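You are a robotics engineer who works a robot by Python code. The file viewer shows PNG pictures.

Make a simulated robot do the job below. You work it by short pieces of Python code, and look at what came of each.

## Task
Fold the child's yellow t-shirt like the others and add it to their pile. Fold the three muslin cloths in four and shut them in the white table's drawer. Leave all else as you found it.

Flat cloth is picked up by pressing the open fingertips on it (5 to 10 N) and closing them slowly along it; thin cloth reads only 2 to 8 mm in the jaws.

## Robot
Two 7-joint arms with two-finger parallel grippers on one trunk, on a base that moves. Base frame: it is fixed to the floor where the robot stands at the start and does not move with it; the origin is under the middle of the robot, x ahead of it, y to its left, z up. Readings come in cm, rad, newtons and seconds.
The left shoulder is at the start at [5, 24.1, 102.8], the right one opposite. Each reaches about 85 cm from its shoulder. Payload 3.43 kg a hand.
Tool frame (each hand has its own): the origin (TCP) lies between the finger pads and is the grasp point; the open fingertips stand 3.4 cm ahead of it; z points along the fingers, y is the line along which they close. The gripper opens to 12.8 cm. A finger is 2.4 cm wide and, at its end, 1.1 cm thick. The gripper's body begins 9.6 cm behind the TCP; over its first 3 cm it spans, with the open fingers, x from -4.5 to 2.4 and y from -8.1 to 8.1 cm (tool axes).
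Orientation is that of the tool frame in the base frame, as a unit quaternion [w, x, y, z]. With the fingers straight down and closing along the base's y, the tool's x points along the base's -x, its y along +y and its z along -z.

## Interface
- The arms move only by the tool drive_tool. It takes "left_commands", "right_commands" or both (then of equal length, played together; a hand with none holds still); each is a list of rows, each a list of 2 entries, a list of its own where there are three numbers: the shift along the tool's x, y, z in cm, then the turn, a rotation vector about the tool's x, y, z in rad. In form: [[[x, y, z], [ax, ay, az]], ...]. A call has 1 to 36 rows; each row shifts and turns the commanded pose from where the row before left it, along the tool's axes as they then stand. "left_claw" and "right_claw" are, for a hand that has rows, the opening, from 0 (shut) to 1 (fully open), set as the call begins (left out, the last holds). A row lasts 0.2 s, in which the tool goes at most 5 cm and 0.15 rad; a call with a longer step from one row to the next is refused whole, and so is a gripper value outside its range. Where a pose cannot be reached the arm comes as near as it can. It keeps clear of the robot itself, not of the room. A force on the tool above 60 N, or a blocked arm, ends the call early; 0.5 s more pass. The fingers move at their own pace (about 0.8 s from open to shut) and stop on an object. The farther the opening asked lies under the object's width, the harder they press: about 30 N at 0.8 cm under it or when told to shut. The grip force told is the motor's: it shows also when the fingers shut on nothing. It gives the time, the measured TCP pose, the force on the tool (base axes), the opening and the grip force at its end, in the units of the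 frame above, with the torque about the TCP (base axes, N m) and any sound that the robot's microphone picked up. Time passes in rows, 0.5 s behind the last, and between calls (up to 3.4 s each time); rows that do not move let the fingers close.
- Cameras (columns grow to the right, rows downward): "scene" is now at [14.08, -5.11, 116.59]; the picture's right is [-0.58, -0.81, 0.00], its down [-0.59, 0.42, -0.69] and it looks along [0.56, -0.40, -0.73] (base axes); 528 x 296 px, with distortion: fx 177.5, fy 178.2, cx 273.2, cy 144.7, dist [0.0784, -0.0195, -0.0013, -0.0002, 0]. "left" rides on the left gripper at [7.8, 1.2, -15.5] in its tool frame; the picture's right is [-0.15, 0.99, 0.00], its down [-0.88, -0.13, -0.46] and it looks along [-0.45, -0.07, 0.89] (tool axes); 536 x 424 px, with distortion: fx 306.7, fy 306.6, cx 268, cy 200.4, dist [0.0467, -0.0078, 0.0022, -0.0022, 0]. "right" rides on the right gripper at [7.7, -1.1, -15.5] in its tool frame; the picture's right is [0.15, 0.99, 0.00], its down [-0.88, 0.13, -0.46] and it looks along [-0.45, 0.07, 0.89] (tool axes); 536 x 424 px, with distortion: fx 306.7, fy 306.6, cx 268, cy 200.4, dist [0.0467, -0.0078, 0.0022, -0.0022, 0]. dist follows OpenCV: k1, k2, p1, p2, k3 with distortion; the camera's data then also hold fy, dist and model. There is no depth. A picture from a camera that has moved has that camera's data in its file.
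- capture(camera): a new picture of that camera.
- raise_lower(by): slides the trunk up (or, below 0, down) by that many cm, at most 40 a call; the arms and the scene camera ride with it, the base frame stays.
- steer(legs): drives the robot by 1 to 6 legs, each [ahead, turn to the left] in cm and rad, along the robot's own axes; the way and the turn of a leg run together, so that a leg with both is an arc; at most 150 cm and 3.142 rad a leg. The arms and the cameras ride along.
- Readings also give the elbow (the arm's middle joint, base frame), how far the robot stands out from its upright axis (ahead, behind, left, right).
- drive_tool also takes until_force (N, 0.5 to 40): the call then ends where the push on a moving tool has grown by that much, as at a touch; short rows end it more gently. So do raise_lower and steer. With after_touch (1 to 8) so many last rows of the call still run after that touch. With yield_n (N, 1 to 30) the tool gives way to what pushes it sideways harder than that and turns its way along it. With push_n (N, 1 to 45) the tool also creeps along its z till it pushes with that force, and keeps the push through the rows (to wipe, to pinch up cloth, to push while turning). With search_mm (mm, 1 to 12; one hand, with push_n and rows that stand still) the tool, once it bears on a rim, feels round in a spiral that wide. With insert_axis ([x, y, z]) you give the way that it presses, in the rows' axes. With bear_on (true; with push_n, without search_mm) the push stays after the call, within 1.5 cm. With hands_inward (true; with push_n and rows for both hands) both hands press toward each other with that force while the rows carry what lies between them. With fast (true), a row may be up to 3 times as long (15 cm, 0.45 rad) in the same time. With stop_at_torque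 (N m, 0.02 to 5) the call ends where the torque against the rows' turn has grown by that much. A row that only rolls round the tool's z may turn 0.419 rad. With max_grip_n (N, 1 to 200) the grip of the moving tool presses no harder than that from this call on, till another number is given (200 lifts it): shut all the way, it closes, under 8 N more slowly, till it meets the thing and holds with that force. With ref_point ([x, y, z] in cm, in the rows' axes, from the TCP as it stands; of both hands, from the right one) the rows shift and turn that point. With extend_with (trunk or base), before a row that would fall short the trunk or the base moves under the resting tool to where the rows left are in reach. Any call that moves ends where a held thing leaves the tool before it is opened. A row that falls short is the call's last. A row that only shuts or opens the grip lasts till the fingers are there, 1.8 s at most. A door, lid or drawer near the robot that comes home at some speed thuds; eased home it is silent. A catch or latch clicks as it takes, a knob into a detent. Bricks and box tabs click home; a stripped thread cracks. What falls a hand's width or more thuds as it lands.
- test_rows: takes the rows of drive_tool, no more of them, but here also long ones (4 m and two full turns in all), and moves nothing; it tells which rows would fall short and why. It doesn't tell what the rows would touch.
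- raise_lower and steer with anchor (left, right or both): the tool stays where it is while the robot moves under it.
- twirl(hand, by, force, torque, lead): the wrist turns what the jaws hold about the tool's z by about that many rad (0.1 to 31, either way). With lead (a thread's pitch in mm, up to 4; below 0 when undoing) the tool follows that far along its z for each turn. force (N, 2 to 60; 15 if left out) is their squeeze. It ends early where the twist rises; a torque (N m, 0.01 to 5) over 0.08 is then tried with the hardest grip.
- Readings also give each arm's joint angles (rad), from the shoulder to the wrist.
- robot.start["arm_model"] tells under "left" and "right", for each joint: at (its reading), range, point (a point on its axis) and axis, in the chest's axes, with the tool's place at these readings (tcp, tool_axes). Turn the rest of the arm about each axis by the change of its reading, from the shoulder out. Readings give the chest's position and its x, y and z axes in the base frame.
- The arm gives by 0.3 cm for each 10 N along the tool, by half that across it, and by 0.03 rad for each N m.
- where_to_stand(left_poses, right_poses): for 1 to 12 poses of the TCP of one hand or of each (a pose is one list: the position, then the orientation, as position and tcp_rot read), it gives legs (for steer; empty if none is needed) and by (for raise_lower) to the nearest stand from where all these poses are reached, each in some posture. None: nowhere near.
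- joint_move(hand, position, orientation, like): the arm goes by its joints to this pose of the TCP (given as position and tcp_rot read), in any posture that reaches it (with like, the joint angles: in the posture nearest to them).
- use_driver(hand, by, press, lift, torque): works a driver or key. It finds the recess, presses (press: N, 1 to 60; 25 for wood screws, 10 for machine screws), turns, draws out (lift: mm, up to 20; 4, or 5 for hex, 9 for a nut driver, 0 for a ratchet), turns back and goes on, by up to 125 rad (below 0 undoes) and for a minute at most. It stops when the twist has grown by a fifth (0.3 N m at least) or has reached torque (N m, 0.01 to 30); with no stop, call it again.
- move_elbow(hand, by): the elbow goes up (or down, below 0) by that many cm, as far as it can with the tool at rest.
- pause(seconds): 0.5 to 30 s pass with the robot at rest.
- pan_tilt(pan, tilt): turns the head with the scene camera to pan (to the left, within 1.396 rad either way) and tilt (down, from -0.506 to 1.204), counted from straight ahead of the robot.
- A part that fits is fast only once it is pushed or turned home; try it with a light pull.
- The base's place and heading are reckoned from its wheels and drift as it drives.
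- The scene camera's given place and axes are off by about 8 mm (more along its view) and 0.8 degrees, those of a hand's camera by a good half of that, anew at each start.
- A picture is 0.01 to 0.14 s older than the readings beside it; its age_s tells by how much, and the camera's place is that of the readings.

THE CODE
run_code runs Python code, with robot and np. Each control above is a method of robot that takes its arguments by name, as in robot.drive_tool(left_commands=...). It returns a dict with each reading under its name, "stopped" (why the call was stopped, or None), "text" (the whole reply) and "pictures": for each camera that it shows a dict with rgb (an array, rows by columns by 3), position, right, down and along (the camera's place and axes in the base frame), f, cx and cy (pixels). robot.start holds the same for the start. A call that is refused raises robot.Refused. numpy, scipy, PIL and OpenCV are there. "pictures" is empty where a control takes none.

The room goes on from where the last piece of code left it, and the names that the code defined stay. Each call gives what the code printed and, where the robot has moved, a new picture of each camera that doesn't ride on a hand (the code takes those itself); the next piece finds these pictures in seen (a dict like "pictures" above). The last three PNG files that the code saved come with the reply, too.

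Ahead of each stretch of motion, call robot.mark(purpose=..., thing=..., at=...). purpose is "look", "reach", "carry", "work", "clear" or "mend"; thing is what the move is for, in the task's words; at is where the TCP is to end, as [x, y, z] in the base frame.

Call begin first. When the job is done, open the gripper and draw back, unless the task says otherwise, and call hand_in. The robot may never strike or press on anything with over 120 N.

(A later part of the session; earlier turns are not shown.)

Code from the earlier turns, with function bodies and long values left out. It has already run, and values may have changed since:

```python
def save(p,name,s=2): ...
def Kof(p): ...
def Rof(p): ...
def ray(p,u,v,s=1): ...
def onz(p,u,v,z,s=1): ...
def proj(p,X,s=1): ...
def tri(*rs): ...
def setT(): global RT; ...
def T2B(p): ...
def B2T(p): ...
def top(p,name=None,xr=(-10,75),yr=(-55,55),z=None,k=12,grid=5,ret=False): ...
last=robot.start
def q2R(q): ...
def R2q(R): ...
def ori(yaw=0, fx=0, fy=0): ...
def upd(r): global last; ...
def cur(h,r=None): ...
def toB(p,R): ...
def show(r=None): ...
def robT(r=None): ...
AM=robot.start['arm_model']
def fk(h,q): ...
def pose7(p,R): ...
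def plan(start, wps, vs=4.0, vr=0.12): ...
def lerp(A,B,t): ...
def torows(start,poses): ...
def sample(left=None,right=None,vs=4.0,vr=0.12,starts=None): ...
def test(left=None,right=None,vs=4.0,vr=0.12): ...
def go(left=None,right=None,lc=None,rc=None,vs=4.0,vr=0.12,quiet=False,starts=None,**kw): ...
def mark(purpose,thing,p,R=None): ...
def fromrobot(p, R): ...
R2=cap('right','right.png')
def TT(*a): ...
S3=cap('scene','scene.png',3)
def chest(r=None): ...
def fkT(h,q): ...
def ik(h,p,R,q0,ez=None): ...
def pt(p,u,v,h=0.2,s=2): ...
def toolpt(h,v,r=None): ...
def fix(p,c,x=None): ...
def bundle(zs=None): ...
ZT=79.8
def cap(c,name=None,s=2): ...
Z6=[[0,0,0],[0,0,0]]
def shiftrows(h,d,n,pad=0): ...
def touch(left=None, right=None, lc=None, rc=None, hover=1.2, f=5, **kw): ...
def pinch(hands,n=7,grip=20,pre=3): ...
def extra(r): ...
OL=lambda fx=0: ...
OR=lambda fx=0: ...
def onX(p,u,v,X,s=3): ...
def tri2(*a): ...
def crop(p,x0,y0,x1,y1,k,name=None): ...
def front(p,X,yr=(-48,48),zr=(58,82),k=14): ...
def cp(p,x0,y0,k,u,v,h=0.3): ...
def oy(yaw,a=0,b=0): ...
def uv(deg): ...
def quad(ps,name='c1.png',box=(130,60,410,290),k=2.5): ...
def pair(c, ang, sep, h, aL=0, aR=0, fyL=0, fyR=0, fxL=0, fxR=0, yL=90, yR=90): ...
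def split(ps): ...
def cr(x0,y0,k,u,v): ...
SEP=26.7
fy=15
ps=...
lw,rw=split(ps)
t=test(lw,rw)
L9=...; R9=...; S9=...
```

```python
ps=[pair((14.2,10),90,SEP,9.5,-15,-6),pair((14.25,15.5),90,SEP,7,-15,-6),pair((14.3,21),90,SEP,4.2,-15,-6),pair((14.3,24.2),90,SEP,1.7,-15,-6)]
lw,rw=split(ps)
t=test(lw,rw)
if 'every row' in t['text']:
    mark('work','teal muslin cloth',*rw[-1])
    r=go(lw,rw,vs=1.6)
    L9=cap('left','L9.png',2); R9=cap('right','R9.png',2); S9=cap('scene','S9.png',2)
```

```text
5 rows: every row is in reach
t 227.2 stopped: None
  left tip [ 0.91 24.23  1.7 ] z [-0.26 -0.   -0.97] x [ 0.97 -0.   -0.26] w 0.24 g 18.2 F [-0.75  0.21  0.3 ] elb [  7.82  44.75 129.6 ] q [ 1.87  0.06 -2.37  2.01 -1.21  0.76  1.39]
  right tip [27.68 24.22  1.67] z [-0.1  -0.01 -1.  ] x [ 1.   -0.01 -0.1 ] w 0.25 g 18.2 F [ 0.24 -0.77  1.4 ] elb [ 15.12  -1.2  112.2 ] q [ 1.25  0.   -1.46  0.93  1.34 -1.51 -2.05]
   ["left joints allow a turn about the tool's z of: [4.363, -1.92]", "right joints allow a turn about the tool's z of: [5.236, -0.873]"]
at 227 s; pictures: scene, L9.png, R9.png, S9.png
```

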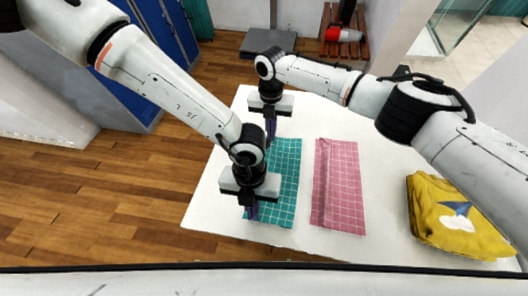

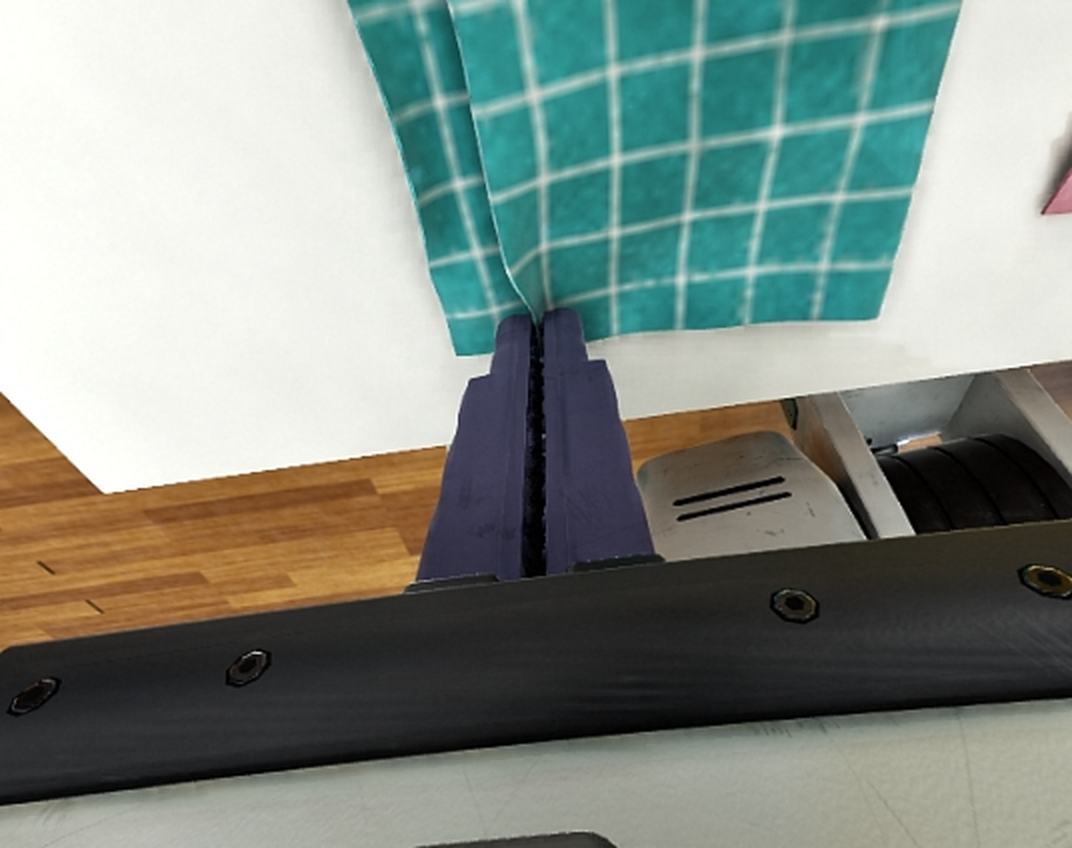

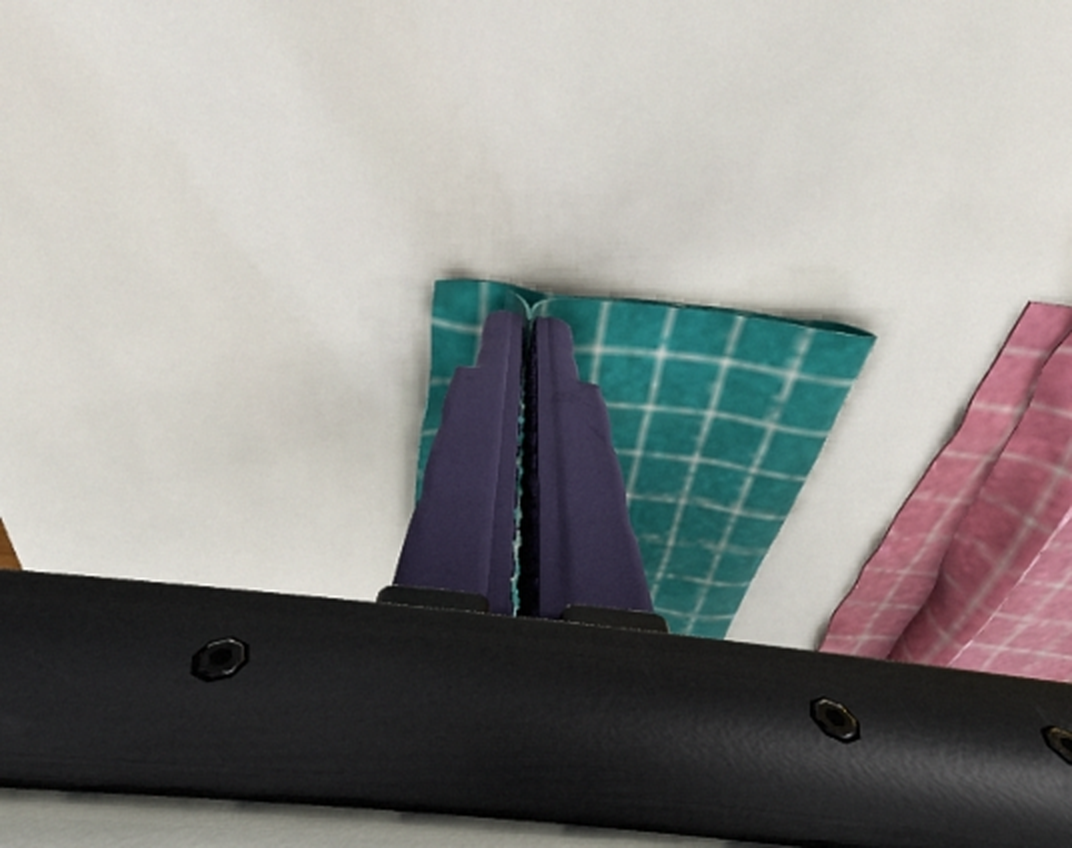

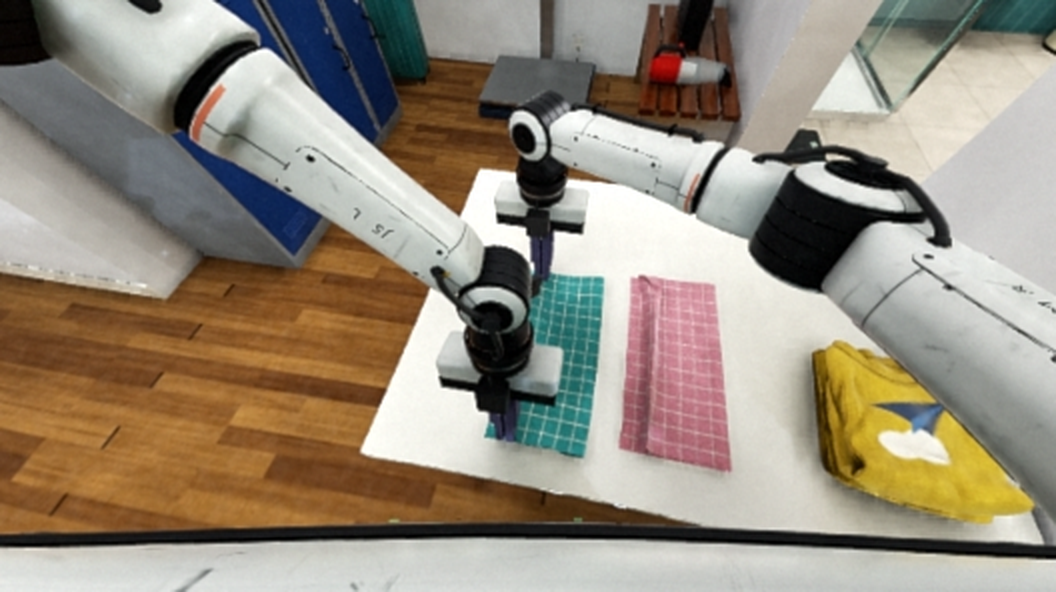

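```python
print('trail',pt(R9,435,280,0.35),pt(L9,456,355,0.3),pt(L9,350,0,0.3),'fold',pt(R9,876,337,0.5),pt(L9,878,318,0.5),pt(L9,962,0,0.5),'top edge',pt(L9,447,0,1.5),pt(L9,480,150,1.5))
P=pair((14.3,24.1),90,SEP,0.0,-15,-6)
mark('work','teal muslin cloth',*P[1])
r=go([(P[0][0]+[0,0,0.2],P[0][1])],[P[1]],vs=0.5,until_force=5)
r=upd(robot.drive_tool(left_commands=[Z6]*2,right_commands=[Z6]*2,push_n=5)); show()
L9=cap('left'); R9=cap('right')
r=upd(robot.drive_tool(left_commands=[Z6]+shiftrows('left',[0,1.5,0],3,1),right_commands=[Z6]+shiftrows('right',[0,1.5,0],3,1),left_claw=3.2/12.8,right_claw=3.2/12.8,push_n=5)); show()
L10=cap('left'); R10=cap('right'); quad([L9,R9,L10,R10])
```

```text
trail [29.03 27.39] [ 0.14 27.43] [10.85 27.33] fold [29.22 12.85] [-0.79 12.77] [ 8.49 12.84] top edge [10.68 24.95] [ 7.39 24.93]
t 228.7 stopped: stopped in row 4 (left hand): the force on the tool changed by as much as was asked; the commanded pose now lies on the row's line, as far along as the tool got
  left tip [ 0.99 24.13  0.82] z [-0.25  0.   -0.97] x [ 0.97 -0.   -0.25] w 0.24 g 18.2 F [ 2.61 -0.69  2.1 ] elb [  8.1  46.3 127. ] q [ 1.77  0.11 -2.31  1.99 -1.32  0.84  1.44]
  right tip [27.65 24.11  0.58] z [-0.1   0.   -0.99] x [ 0.99  0.   -0.1 ] w 0.25 g 18.6 F [ 0.42 -0.69  2.1 ] elb [ 14.94  -1.28 111.8 ] q [ 1.23  0.   -1.47  0.91  1.33 -1.49 -2.07]
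   ["left joints allow a turn about the tool's z of: [4.363, -1.745]", "right joints allow a turn about the tool's z of: [5.236, -0.873]", "stopped in row 4 (left hand): the force on the tool changed by as much as was asked; the commanded pose now lies on the row's line, as far along as the tool got"]
t 229.3 stopped: None
  left tip [ 0.95 24.13  0.83] z [-0.25  0.   -0.97] x [ 0.97 -0.   -0.25] w 0.24 g 18.4 F [ 3.09 -1.02  2.2 ] elb [  8.1  46.3 127. ] q [ 1.78  0.1  -2.31  1.99 -1.33  0.84  1.44]
  right tip [27.66 24.11  0.54] z [-0.1   0.   -0.99] x [ 0.99  0.01 -0.1 ] w 0.25 g 18.4 F [ 0.46 -0.78  4.6 ] elb [ 14.85  -1.32 111.8 ] q [ 1.23  0.   -1.47  0.91  1.33 -1.48 -2.07]
t 235.5 stopped: None
  left tip [ 0.88 25.65  0.81] z [-0.26  0.   -0.97] x [ 0.97 -0.   -0.26] w 3.23 g 0.0 F [ 1.53 -4.14  2.  ] elb [  7.71  47.67 127.2 ] q [ 1.78  0.15 -2.33  2.01 -1.33  0.84  1.41]
  right tip [27.64 25.54  0.53] z [-0.1  -0.   -0.99] x [ 0.99  0.01 -0.1 ] w 3.15 g 0.1 F [-0.57 -1.9   4.7 ] elb [ 14.48   0.49 111.9 ] q [ 1.23 -0.06 -1.47  0.83  1.32 -1.48 -2.09]
at 236 s; pictures: scene, c1.png
```

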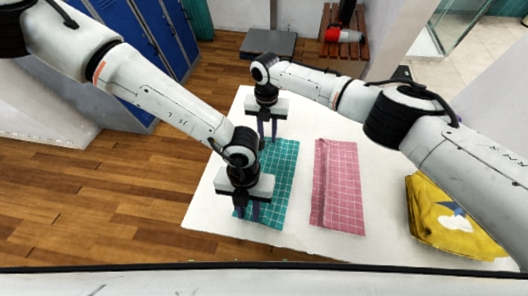

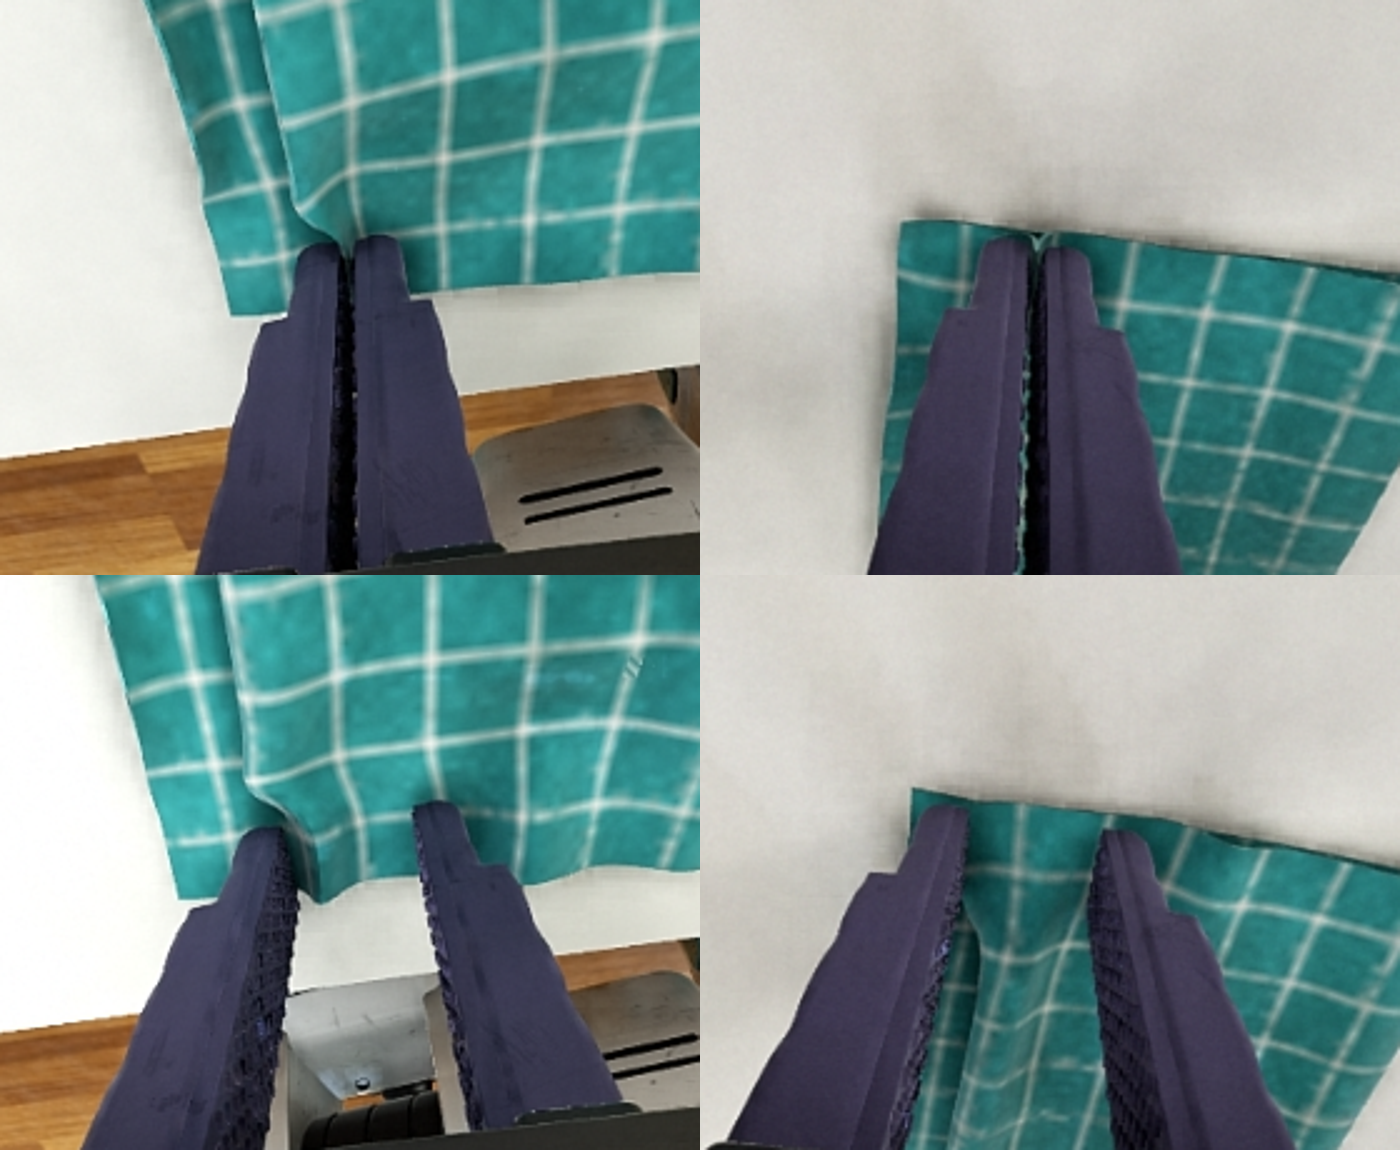

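```python
P=pair((14.3,25.6),90,SEP,3,-15,-6); P2=pair((15.5,22),90,SEP,14,-15,-6)
mark('clear','teal muslin cloth',*P2[1])
lw,rw=split([P,P2]); r=go(lw,rw,vs=3)
L9=cap('left','L9.png',2); R9=cap('right','R9.png',2); S9=cap('scene','S9.png',2)
```

```text
t 237.1 stopped: None
  left tip [ 2.16 21.98 13.96] z [-0.26 -0.   -0.97] x [ 0.97  0.   -0.26] w 3.24 g 0.2 F [ 0.97 -0.44 -0.5 ] elb [  5.41  48.16 134.2 ] q [ 2.    0.19 -2.05  2.04 -1.03  1.09  1.37]
  right tip [28.89 22.05 13.82] z [-0.11 -0.   -0.99] x [ 0.99 -0.   -0.11] w 3.15 g 0.1 F [-0.34  0.51  0.9 ] elb [ 16.76  -3.86 117.5 ] q [ 1.41  0.09 -1.33  1.07  1.41 -1.74 -2.01]
   ["left joints allow a turn about the tool's z of: [4.538, -2.269]", "right joints allow a turn about the tool's z of: [5.061, -0.873]"]
at 237 s; pictures: scene, L9.png, R9.png, S9.png
```

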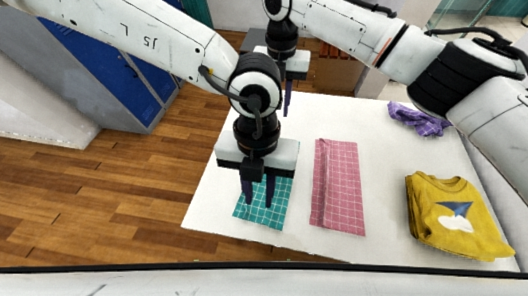

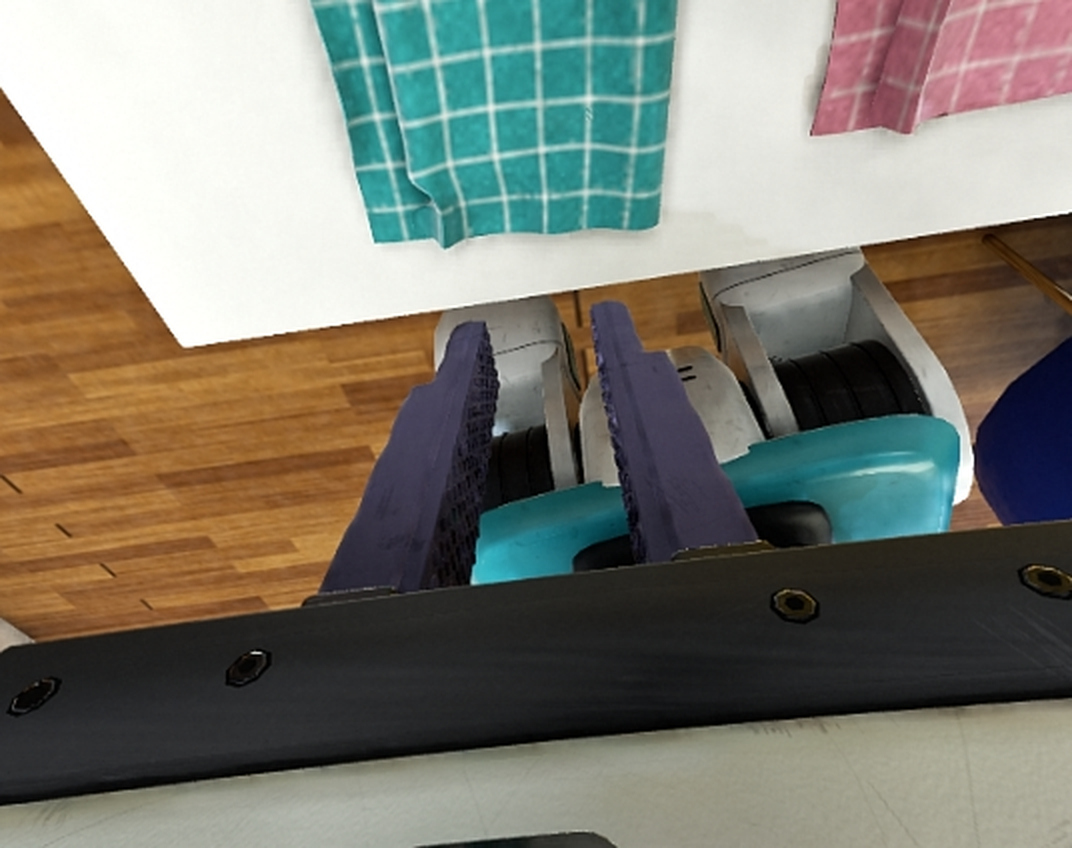

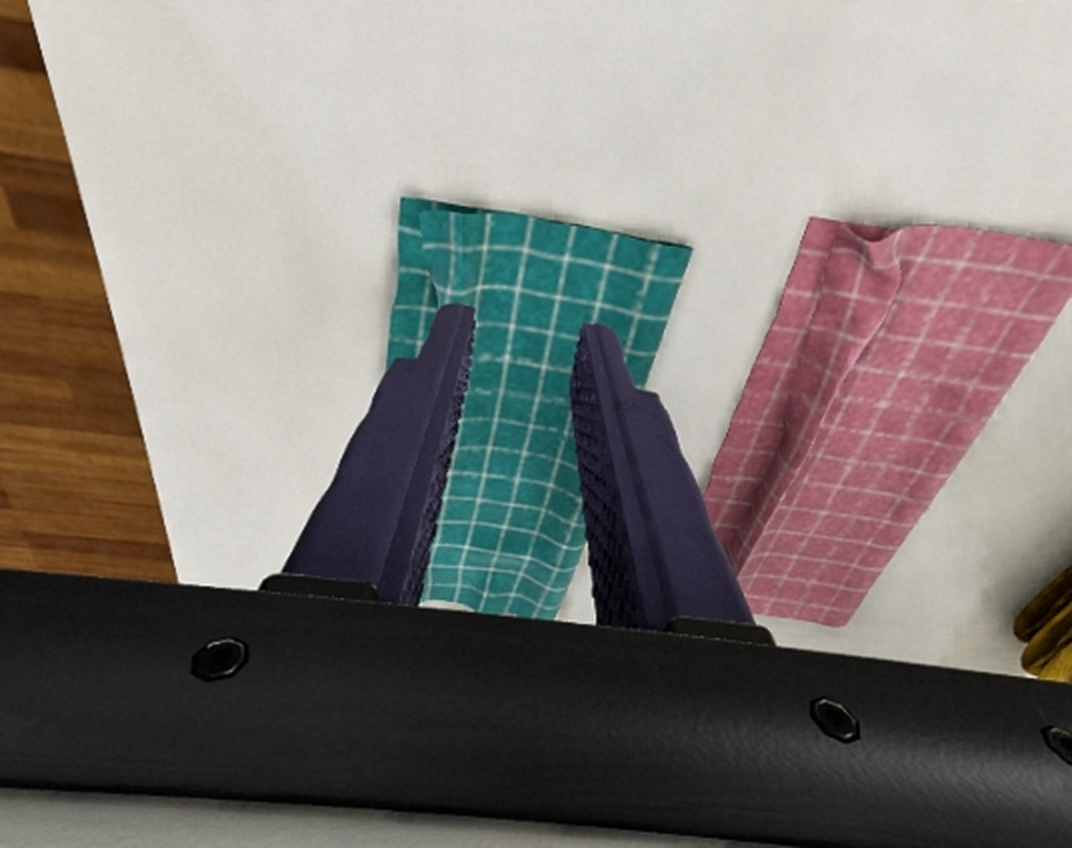

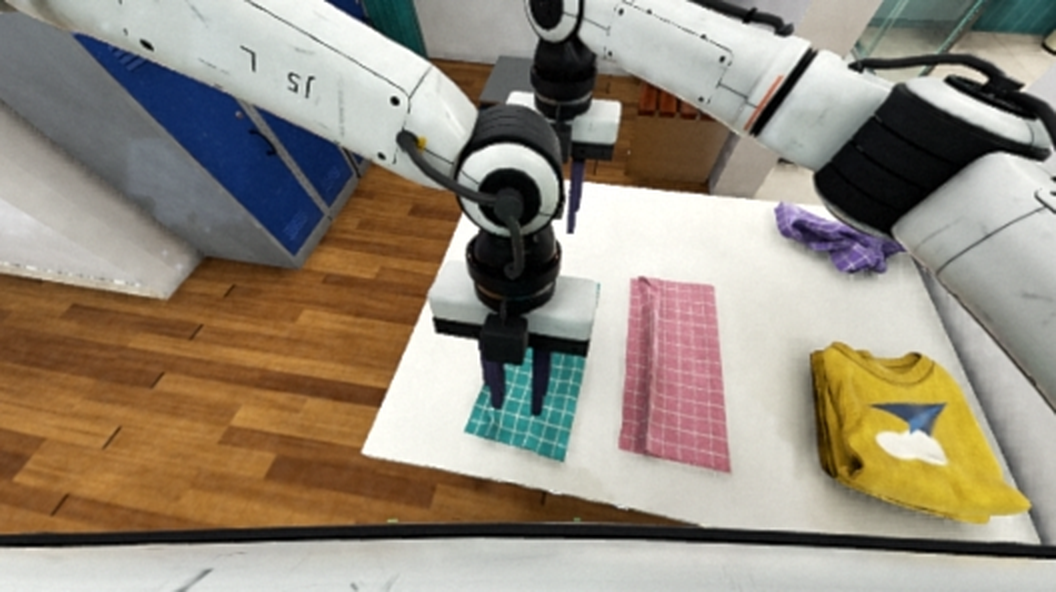

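```python
print('lower far',pt(R9,401,197,0.3),'top far',pt(R9,421,211,0.6),'fold far',pt(R9,692,247,0.4))
print('lower near',pt(L9,375,243,0.3),pt(L9,312,0,0.3),'top',pt(L9,372,0,0.9),pt(L9,408,175,0.9),pt(L9,445,248,.6),'fold near',pt(L9,657,226,0.4),pt(L9,677,0,.4))
crop(S9,375,85,475,150,10,'c1.png')
crop(L9,140,0,350,140,5,'c2.png')
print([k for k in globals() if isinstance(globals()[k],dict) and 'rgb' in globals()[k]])
```

```text
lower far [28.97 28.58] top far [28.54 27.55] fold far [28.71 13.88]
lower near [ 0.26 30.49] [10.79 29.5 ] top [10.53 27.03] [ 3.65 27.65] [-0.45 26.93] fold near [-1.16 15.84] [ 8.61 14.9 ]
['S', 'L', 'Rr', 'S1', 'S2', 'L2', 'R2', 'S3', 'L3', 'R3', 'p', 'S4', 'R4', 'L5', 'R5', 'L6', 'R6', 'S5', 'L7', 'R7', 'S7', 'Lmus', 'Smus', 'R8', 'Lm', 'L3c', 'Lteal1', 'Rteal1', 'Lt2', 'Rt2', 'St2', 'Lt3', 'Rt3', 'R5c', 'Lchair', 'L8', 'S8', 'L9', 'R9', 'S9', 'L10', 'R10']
at 237 s; pictures: c1.png, c2.png
```

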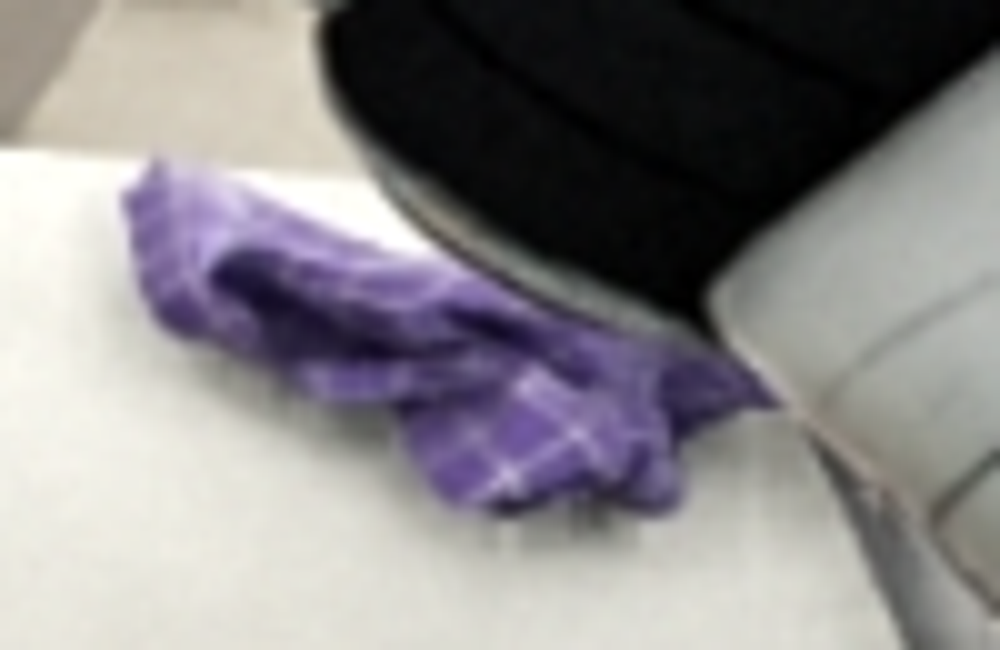

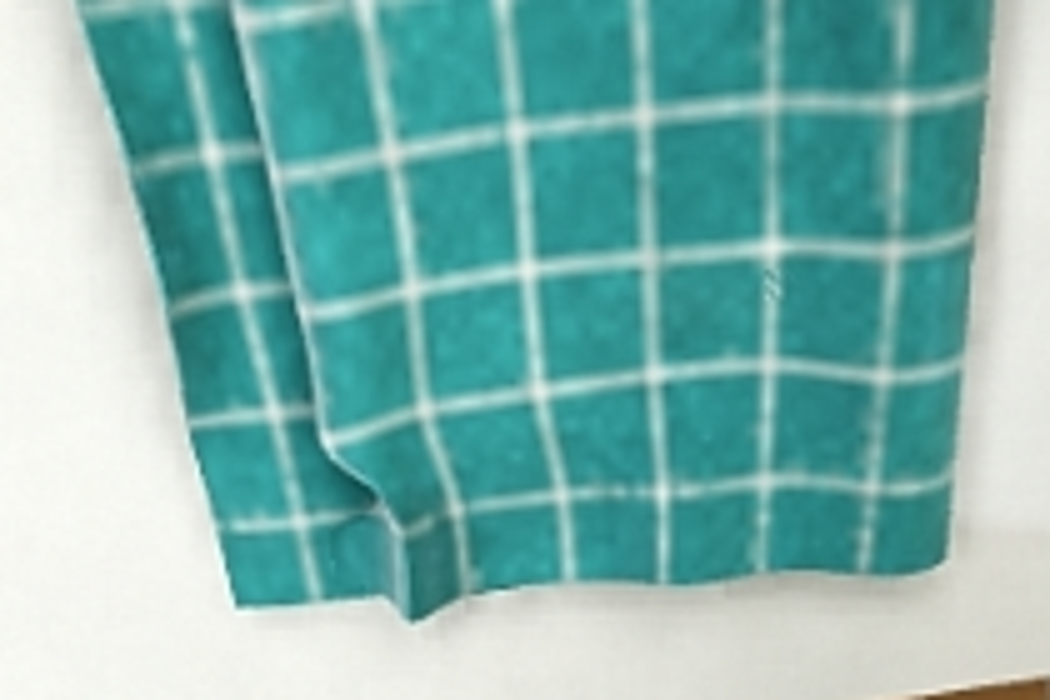

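```python
def proj(p,T):
    W=T2B(np.array([[T[0],T[1],T[2]+ZT]]))[0]; c=(W-p['position'])@Rof(p)
    x,y=c[0]/c[2],c[1]/c[2]; r2=x*x+y*y; k1,k2,p1,p2,k3=p['dist']; rad=1+k1*r2+k2*r2*r2
    return np.array([(x*rad+2*p1*x*y+p2*(r2+2*x*x))*p['f']+p['cx'],(y*rad+p1*(r2+2*y*y)+2*p2*x*y)*p.get('fy',p['f'])+p['cy'],c[2]])
for k in [k for k in globals() if isinstance(globals()[k],dict) and 'rgb' in globals()[k]]:
    p_=globals()[k]; a=p_['rgb'].astype(int)
    m=(a[...,2]>a[...,1]+35)&(a[...,0]>a[...,1]+15)&(a[...,2]>a[...,0]+20)&(a[...,2]>110)
    try: q=proj(p_,(45,-28,1))
    except Exception as e: q=None
    print(k,a.shape,m.sum(),np.round(q) if q is not None else None)
```

```text
S (296, 528, 3) 90 [321.  55.  92.]
L (424, 536, 3) 0 [-305.  494.   43.]
Rr (424, 536, 3) 0 [-110.  494.   40.]
S1 (296, 528, 3) 0 [317.  75. 100.]
S2 (296, 528, 3) 356 [371.  89.  65.]
L2 (424, 536, 3) 0 [-30. 327.  62.]
R2 (424, 536, 3) 1410 [187. 281.  58.]
S3 (296, 528, 3) 403 [388.  85.  66.]
L3 (424, 536, 3) 0 [-55. 336.  64.]
R3 (424, 536, 3) 1000 [153. 284.  58.]
p (424, 536, 3) 0 [-412.  155.   25.]
S4 (296, 528, 3) 356 [388.  85.  66.]
R4 (424, 536, 3) 0 [-130.  135.   38.]
L5 (424, 536, 3) 0 [-24. 485.  42.]
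R5 (424, 536, 3) 0 [-412.  155.   25.]
L6 (424, 536, 3) 0 [-237422.   74064.       7.]
R6 (424, 536, 3) 0 [270. 208.  14.]
S5 (296, 528, 3) 212 [368.  79.  68.]
L7 (424, 536, 3) 0 [ 3030. -2238.   -13.]
R7 (424, 536, 3) 0 [-87. 278.  14.]
S7 (296, 528, 3) 351 [418. 120.  69.]
Lmus (424, 536, 3) 0 [ -30. -350.   21.]
Smus (296, 528, 3) 212 [368.  79.  68.]
R8 (424, 536, 3) 0 [-87. 278.  14.]
Lm (424, 536, 3) 0 [ -24. -336.   21.]
L3c (424, 536, 3) 0 [-51. 339.  64.]
Lteal1 (424, 536, 3) 0 [  28. -284.   40.]
Rteal1 (424, 536, 3) 0 [  14. -508.   19.]
Lt2 (424, 536, 3) 0 [-10188.  22325.     11.]
Rt2 (424, 536, 3) 0 [ 5159. 95724.     5.]
St2 (296, 528, 3) 222 [358.  98.  75.]
Lt3 (424, 536, 3) 0 [2.1e+12 9.7e+12 0.0e+00]
Rt3 (424, 536, 3) 0 [24088. 66271.     7.]
R5c (424, 536, 3) 0 [-447.  153.   24.]
Lchair (424, 536, 3) 0 [ 1042299. -1157443.       -4.]
L8 (424, 536, 3) 0 [ 2995. -2209.   -13.]
S8 (296, 528, 3) 0 [418. 120.  69.]
L9 (424, 536, 3) 0 [ 60850958. -69034815.        -2.]
R9 (424, 536, 3) 0 [924.   4.  25.]
S9 (296, 528, 3) 334 [417. 120.  69.]
L10 (424, 536, 3) 0 [ 2233. -1549.   -13.]
R10 (424, 536, 3) 0 [-219.  284.   14.]
at 237 s; pictures: none, as the robot has not moved
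```

```python
crop(R2,130,235,250,325,9,'c1.png'); crop(S3,345,55,435,115,11,'c2.png'); top(R2,'t1.png',xr=(30,60),yr=(-45,-12),k=30)
print(B2T(R2['position']),B2T(S3['position']))
```

```text
[ -3.91 -19.75 117.33] [ -8.11  14.42 125.05]
at 237 s; pictures: c1.png, c2.png, t1.png
```

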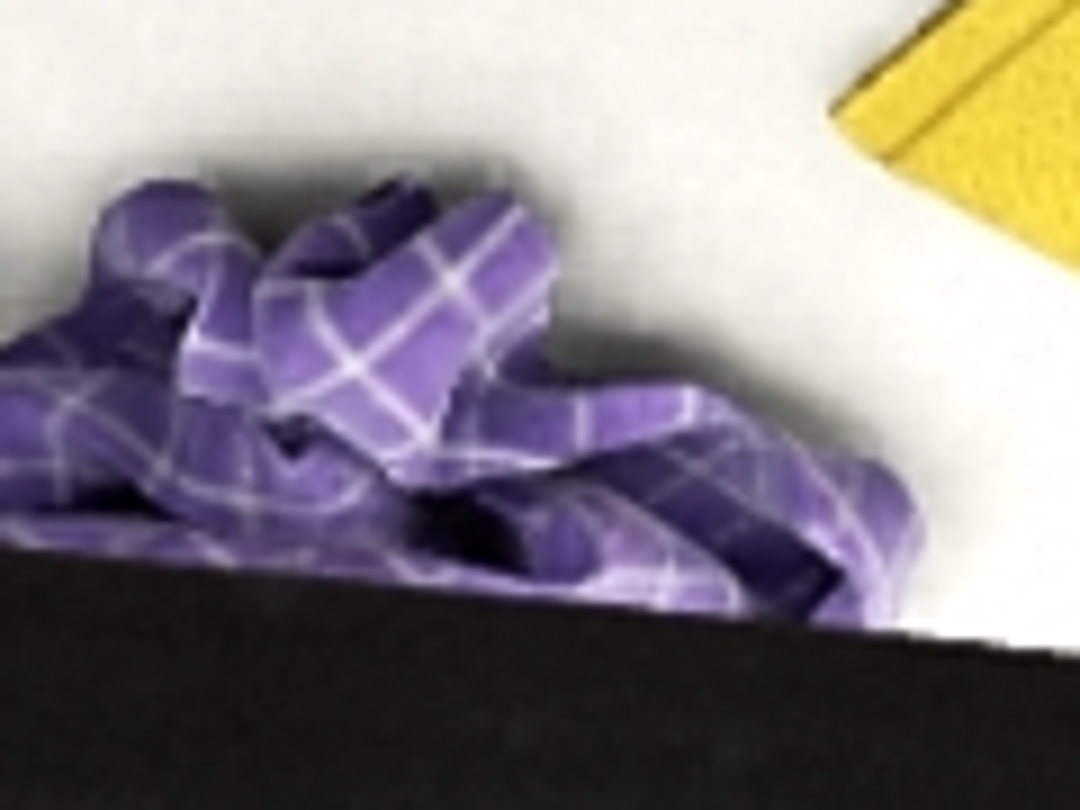

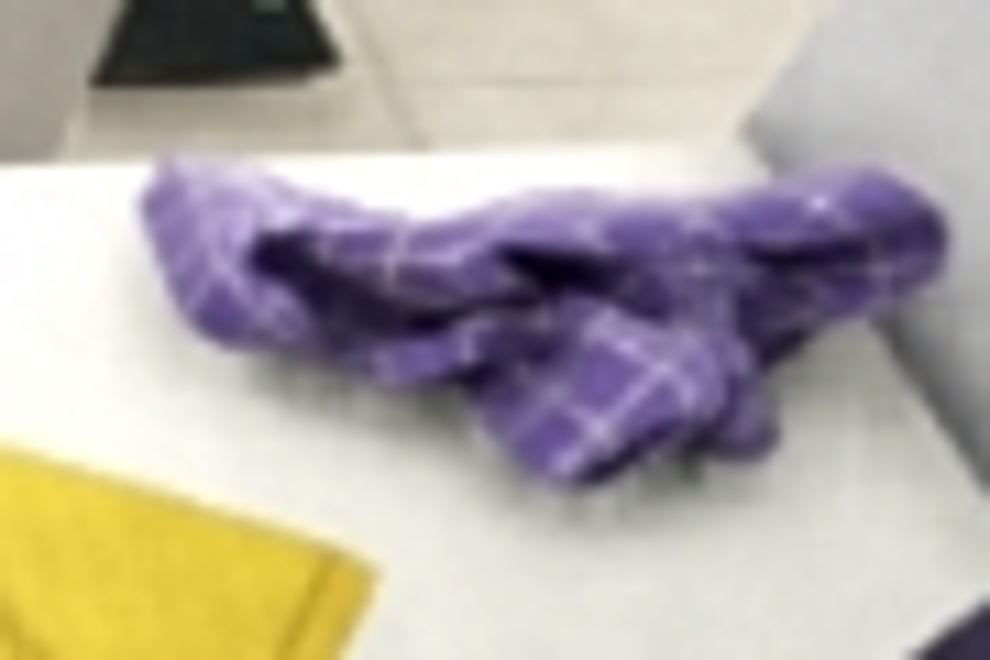

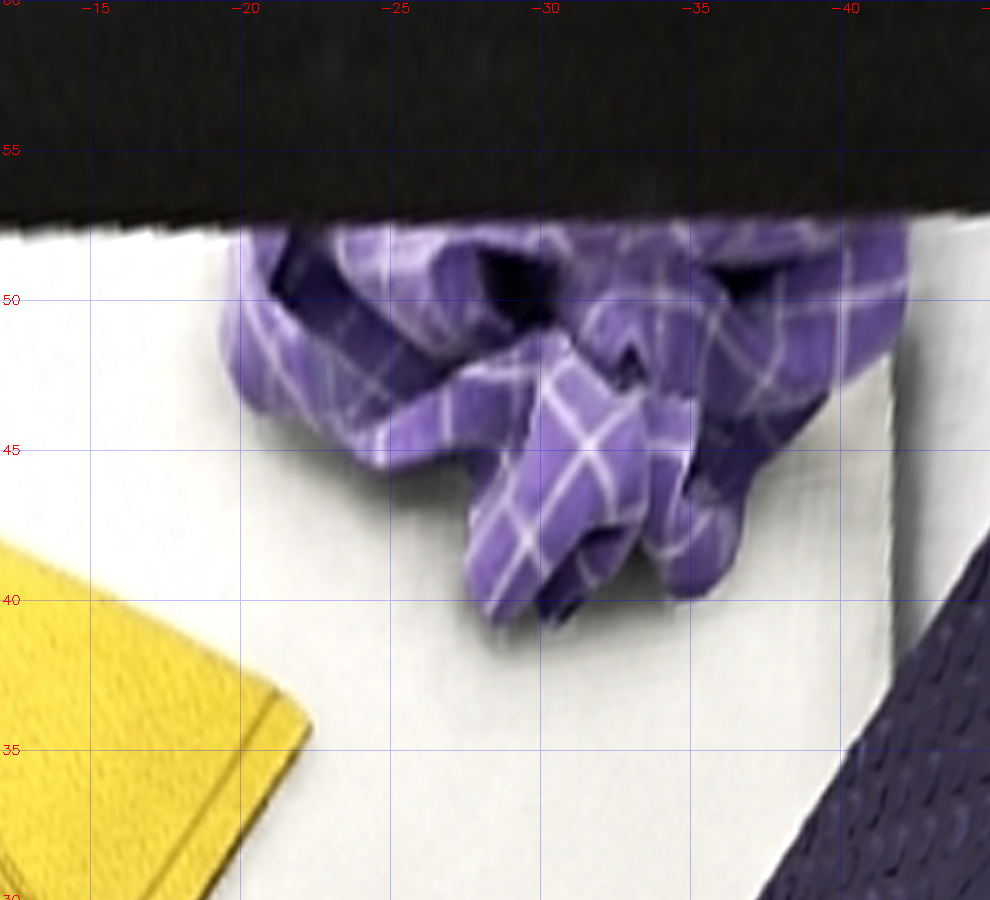

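```python
rw=[(np.array([36,0,16.]),ori(178,12,-5)),(np.array([44,-28,13.5]),ori(170,27,-12))]
t=test(None,rw)
```

```text
13 rows: every row is in reach
at 237 s; pictures: scene
```

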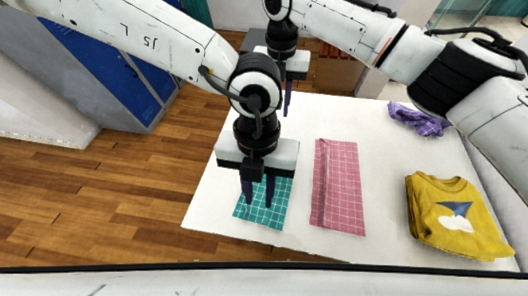

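```python
def elbows(h,wps):
    q=np.array(last[h+'_joints'] if h+'_joints' in last else None)
    st,out=sample(**{h:wps})
    for p_,R_ in out[h][::3]+[out[h][-1]]:
        q,e=ik(h,p_,R_,q); t_,R2_,pts=fkT(h,q)
        print(np.round(p_,1),'err',round(e,2),'elbow',np.round(pts[3],1),'wrist',np.round(pts[5],1),'q',np.round(q,2))
    print('shoulder',np.round(pts[1],1))
print([k for k in last if 'joint' in k or 'elbow' in k])
try: elbows('right',rw)
except Exception as e: print(e)
```

```text
['left_joint angles', 'left_elbow', 'right_joint angles', 'right_elbow', "left joints allow a turn about the tool's z of", "right joints allow a turn about the tool's z of"]
'>=' not supported between instances of 'NoneType' and 'float'
at 237 s; pictures: none, as the robot has not moved
```

```python
def elbows(h,wps):
    q=np.array(last[h+'_joint angles'])
    st,out=sample(**{h:wps})
    for p_,R_ in out[h][::3]+[out[h][-1]]:
        q,e=ik(h,p_,R_,q); t_,R2_,pts=fkT(h,q)
        print(np.round(p_,1),'err',round(e,2),'elbow',np.round(pts[3],1),'wrist',np.round(pts[5],1),'q',np.round(q,2))
    print('shoulder',np.round(pts[1],1))
elbows('right',rw)
print(np.array(AM['right']['range']).T)
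```

```text
[30.1 18.2 14.2] err 0.0 elbow [17.1 -7.5 37.7] wrist [31.5 18.6 41.2] q [ 1.41  0.21 -1.33  1.21  1.39 -1.74 -1.99]
[33.8  6.7 15.3] err 0.0 elbow [ 15.8 -17.5  38.3] wrist [30.8  8.3 42.1] q [ 1.41  0.53 -1.34  1.5   1.29 -1.71 -2.02]
[37.4 -4.9 15.6] err 0.0 elbow [ 12.  -25.5  38.7] wrist [30.6 -2.  41.5] q [ 1.39  0.82 -1.35  1.64  1.19 -1.61 -2.14]
[ 40.7 -16.4  14.5] err 0.0 elbow [  7.4 -30.9  38.8] wrist [ 31.1 -12.4  39.4] q [ 1.35  1.05 -1.35  1.62  1.1  -1.43 -2.28]
[ 44.  -28.   13.5] err 0.0 elbow [  3.9 -33.6  39. ] wrist [ 31.8 -22.6  37. ] q [ 1.29  1.19 -1.36  1.47  1.06 -1.19 -2.43]
[ 44.  -28.   13.5] err 0.0 elbow [  3.9 -33.6  39. ] wrist [ 31.8 -22.6  37. ] q [ 1.29  1.19 -1.36  1.47  1.06 -1.19 -2.43]
shoulder [-13.6  -8.2  42.3]
[[-1.15 -0.4  -2.57  0.03 -2.86 -2.01 -3.  ]
 [ 2.97  2.57  2.57  2.51  2.86  2.01  3.  ]]
at 237 s; pictures: none, as the robot has not moved
```

```python
rw=[(np.array([39,0,15.]),ori(176,3,-9)),(np.array([46,-28.5,13]),ori(170,10,-20))]
elbows('right',rw); t=test(None,rw)
```

```text
[30.5 18.6 14. ] err 0.0 elbow [17.1 -6.3 37.9] wrist [32.7 19.2 40.9] q [ 1.41  0.17 -1.34  1.12  1.4  -1.75 -2.03]
[35.3  8.1 14.6] err 0.0 elbow [ 16.9 -12.8  38.7] wrist [35.4 10.7 41.4] q [ 1.44  0.38 -1.36  1.2   1.34 -1.76 -2.13]
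[39.6 -2.6 14.8] err 0.0 elbow [ 15.7 -18.1  39.5] wrist [37.9  2.1 41.4] q [ 1.46  0.56 -1.4   1.2   1.27 -1.72 -2.28]
[ 42.4 -13.7  14. ] err 0.0 elbow [ 13.7 -22.8  39.6] wrist [39.3 -7.1 40. ] q [ 1.45  0.72 -1.43  1.18  1.19 -1.64 -2.42]
[ 45.1 -24.8  13.3] err 0.0 elbow [ 12.2 -25.3  39.6] wrist [ 40.9 -16.3  38.5] q [ 1.44  0.82 -1.46  1.02  1.12 -1.51 -2.59]
[ 46.  -28.5  13. ] err 0.0 elbow [ 12.  -25.5  39.5] wrist [ 41.4 -19.3  38. ] q [ 1.44  0.83 -1.46  0.93  1.11 -1.46 -2.66]
shoulder [-13.6  -8.2  42.3]
14 rows: every row is in reach
at 237 s; pictures: scene
```

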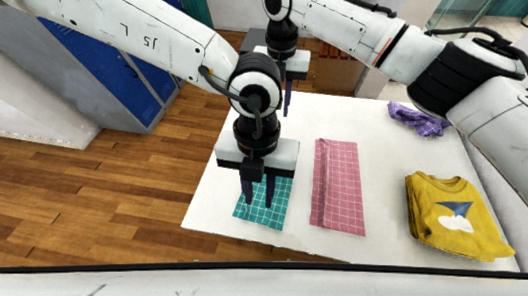

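```python
mark('reach','purple muslin cloth',*rw[-1])
r=go(None,rw,rc=7)
Rp1=cap('right','Rp1.png',2); Sp1=cap('scene')
```

```text
t 240.4 stopped: None
  left tip [ 2.18 21.99 13.91] z [-0.26 -0.   -0.97] x [ 0.97  0.   -0.26] w 3.24 g 0.2 F [-0.21 -0.75 -1.9 ] elb [  5.36  48.26 134.1 ] q [ 2.01  0.19 -2.04  2.04 -1.02  1.09  1.37]
  right tip [ 46.03 -28.51  12.79] z [ 0.17 -0.33 -0.93] x [ 0.97 -0.13  0.22] w 6.95 g 0.1 F [-0.27 -0.12  1.4 ] elb [ 12.03 -25.51 119.1 ] q [ 1.44  0.83 -1.46  0.93  1.11 -1.46 -2.67]
   ["right joints allow a turn about the tool's z of: [6.283, -0.349]"]
at 240 s; pictures: scene, Rp1.png
```

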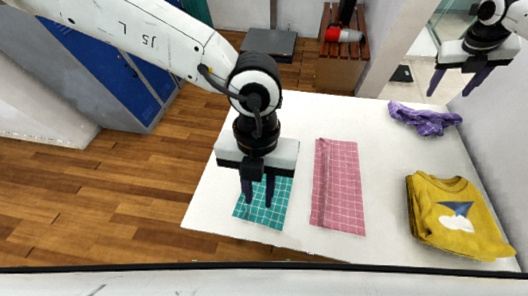

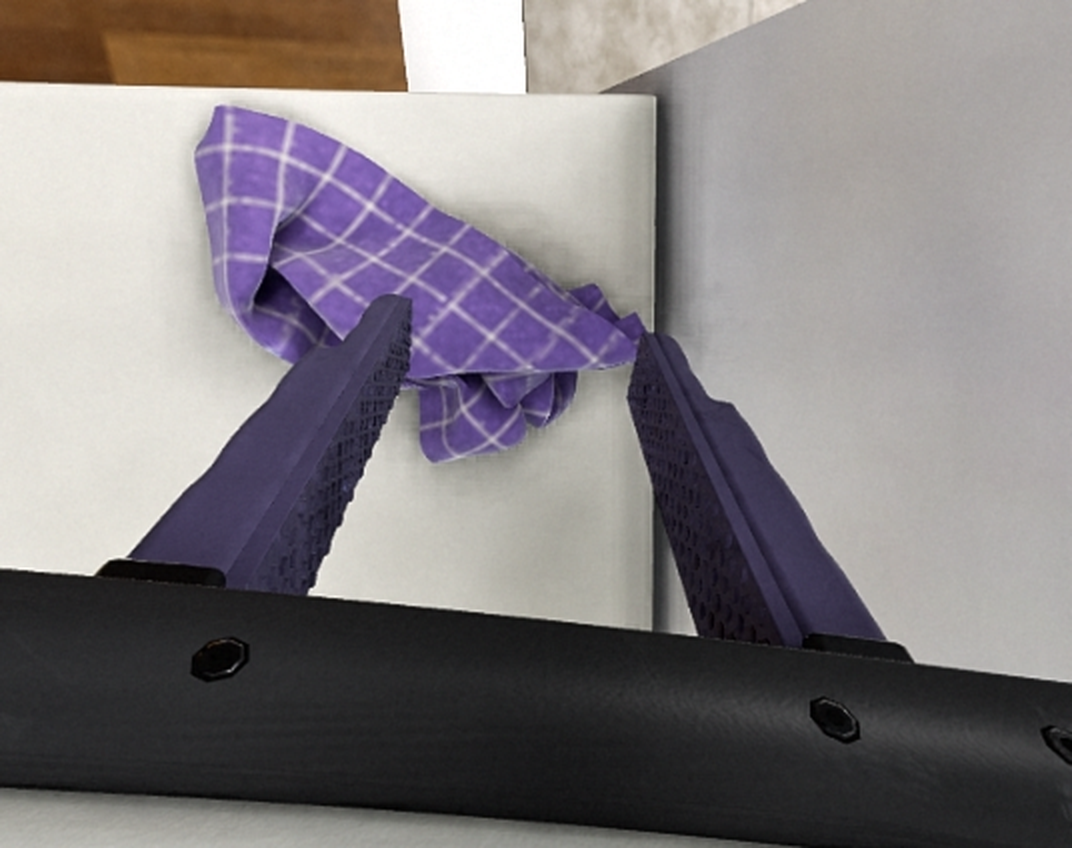

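```python
crop(Rp1,85,40,335,245,5,'c1.png'); crop(Sp1,380,90,475,145,11,'c2.png')
for n_,(u,v) in dict(A=(218,105),A2=(196,152),B=(640,345),C=(598,285),D=(432,462),E=(232,305),F=(295,362)).items():
    print(n_,[np.round(pt(Rp1,u,v,h),1) for h in (0.3,2,4)])
print(pt(Rp1,657,96,0.22),pt(Rp1,100,86,0.22))
```

```text
A [array([ 54.8, -20. ]), array([ 54.5, -20.2]), array([ 54.2, -20.3])]
A2 [array([ 53. , -18.9]), array([ 52.9, -19.1]), array([ 52.7, -19.3])]
B [array([ 42.5, -39.4]), array([ 42.9, -38.5]), array([ 43.5, -37.4])]
C [array([ 46.1, -36.8]), array([ 46.4, -36. ]), array([ 46.6, -35.1])]
D [array([ 37.7, -26.9]), array([ 38.4, -26.7]), array([ 39.2, -26.4])]
E [array([ 46.8, -19. ]), array([ 47. , -19.2]), array([ 47.2, -19.4])]
F [array([ 43.9, -21.1]), array([ 44.3, -21.2]), array([ 44.7, -21.3])]
[ 55.33 -40.37] [ 55.38 -16.13]
at 240 s; pictures: c1.png, c2.png
```

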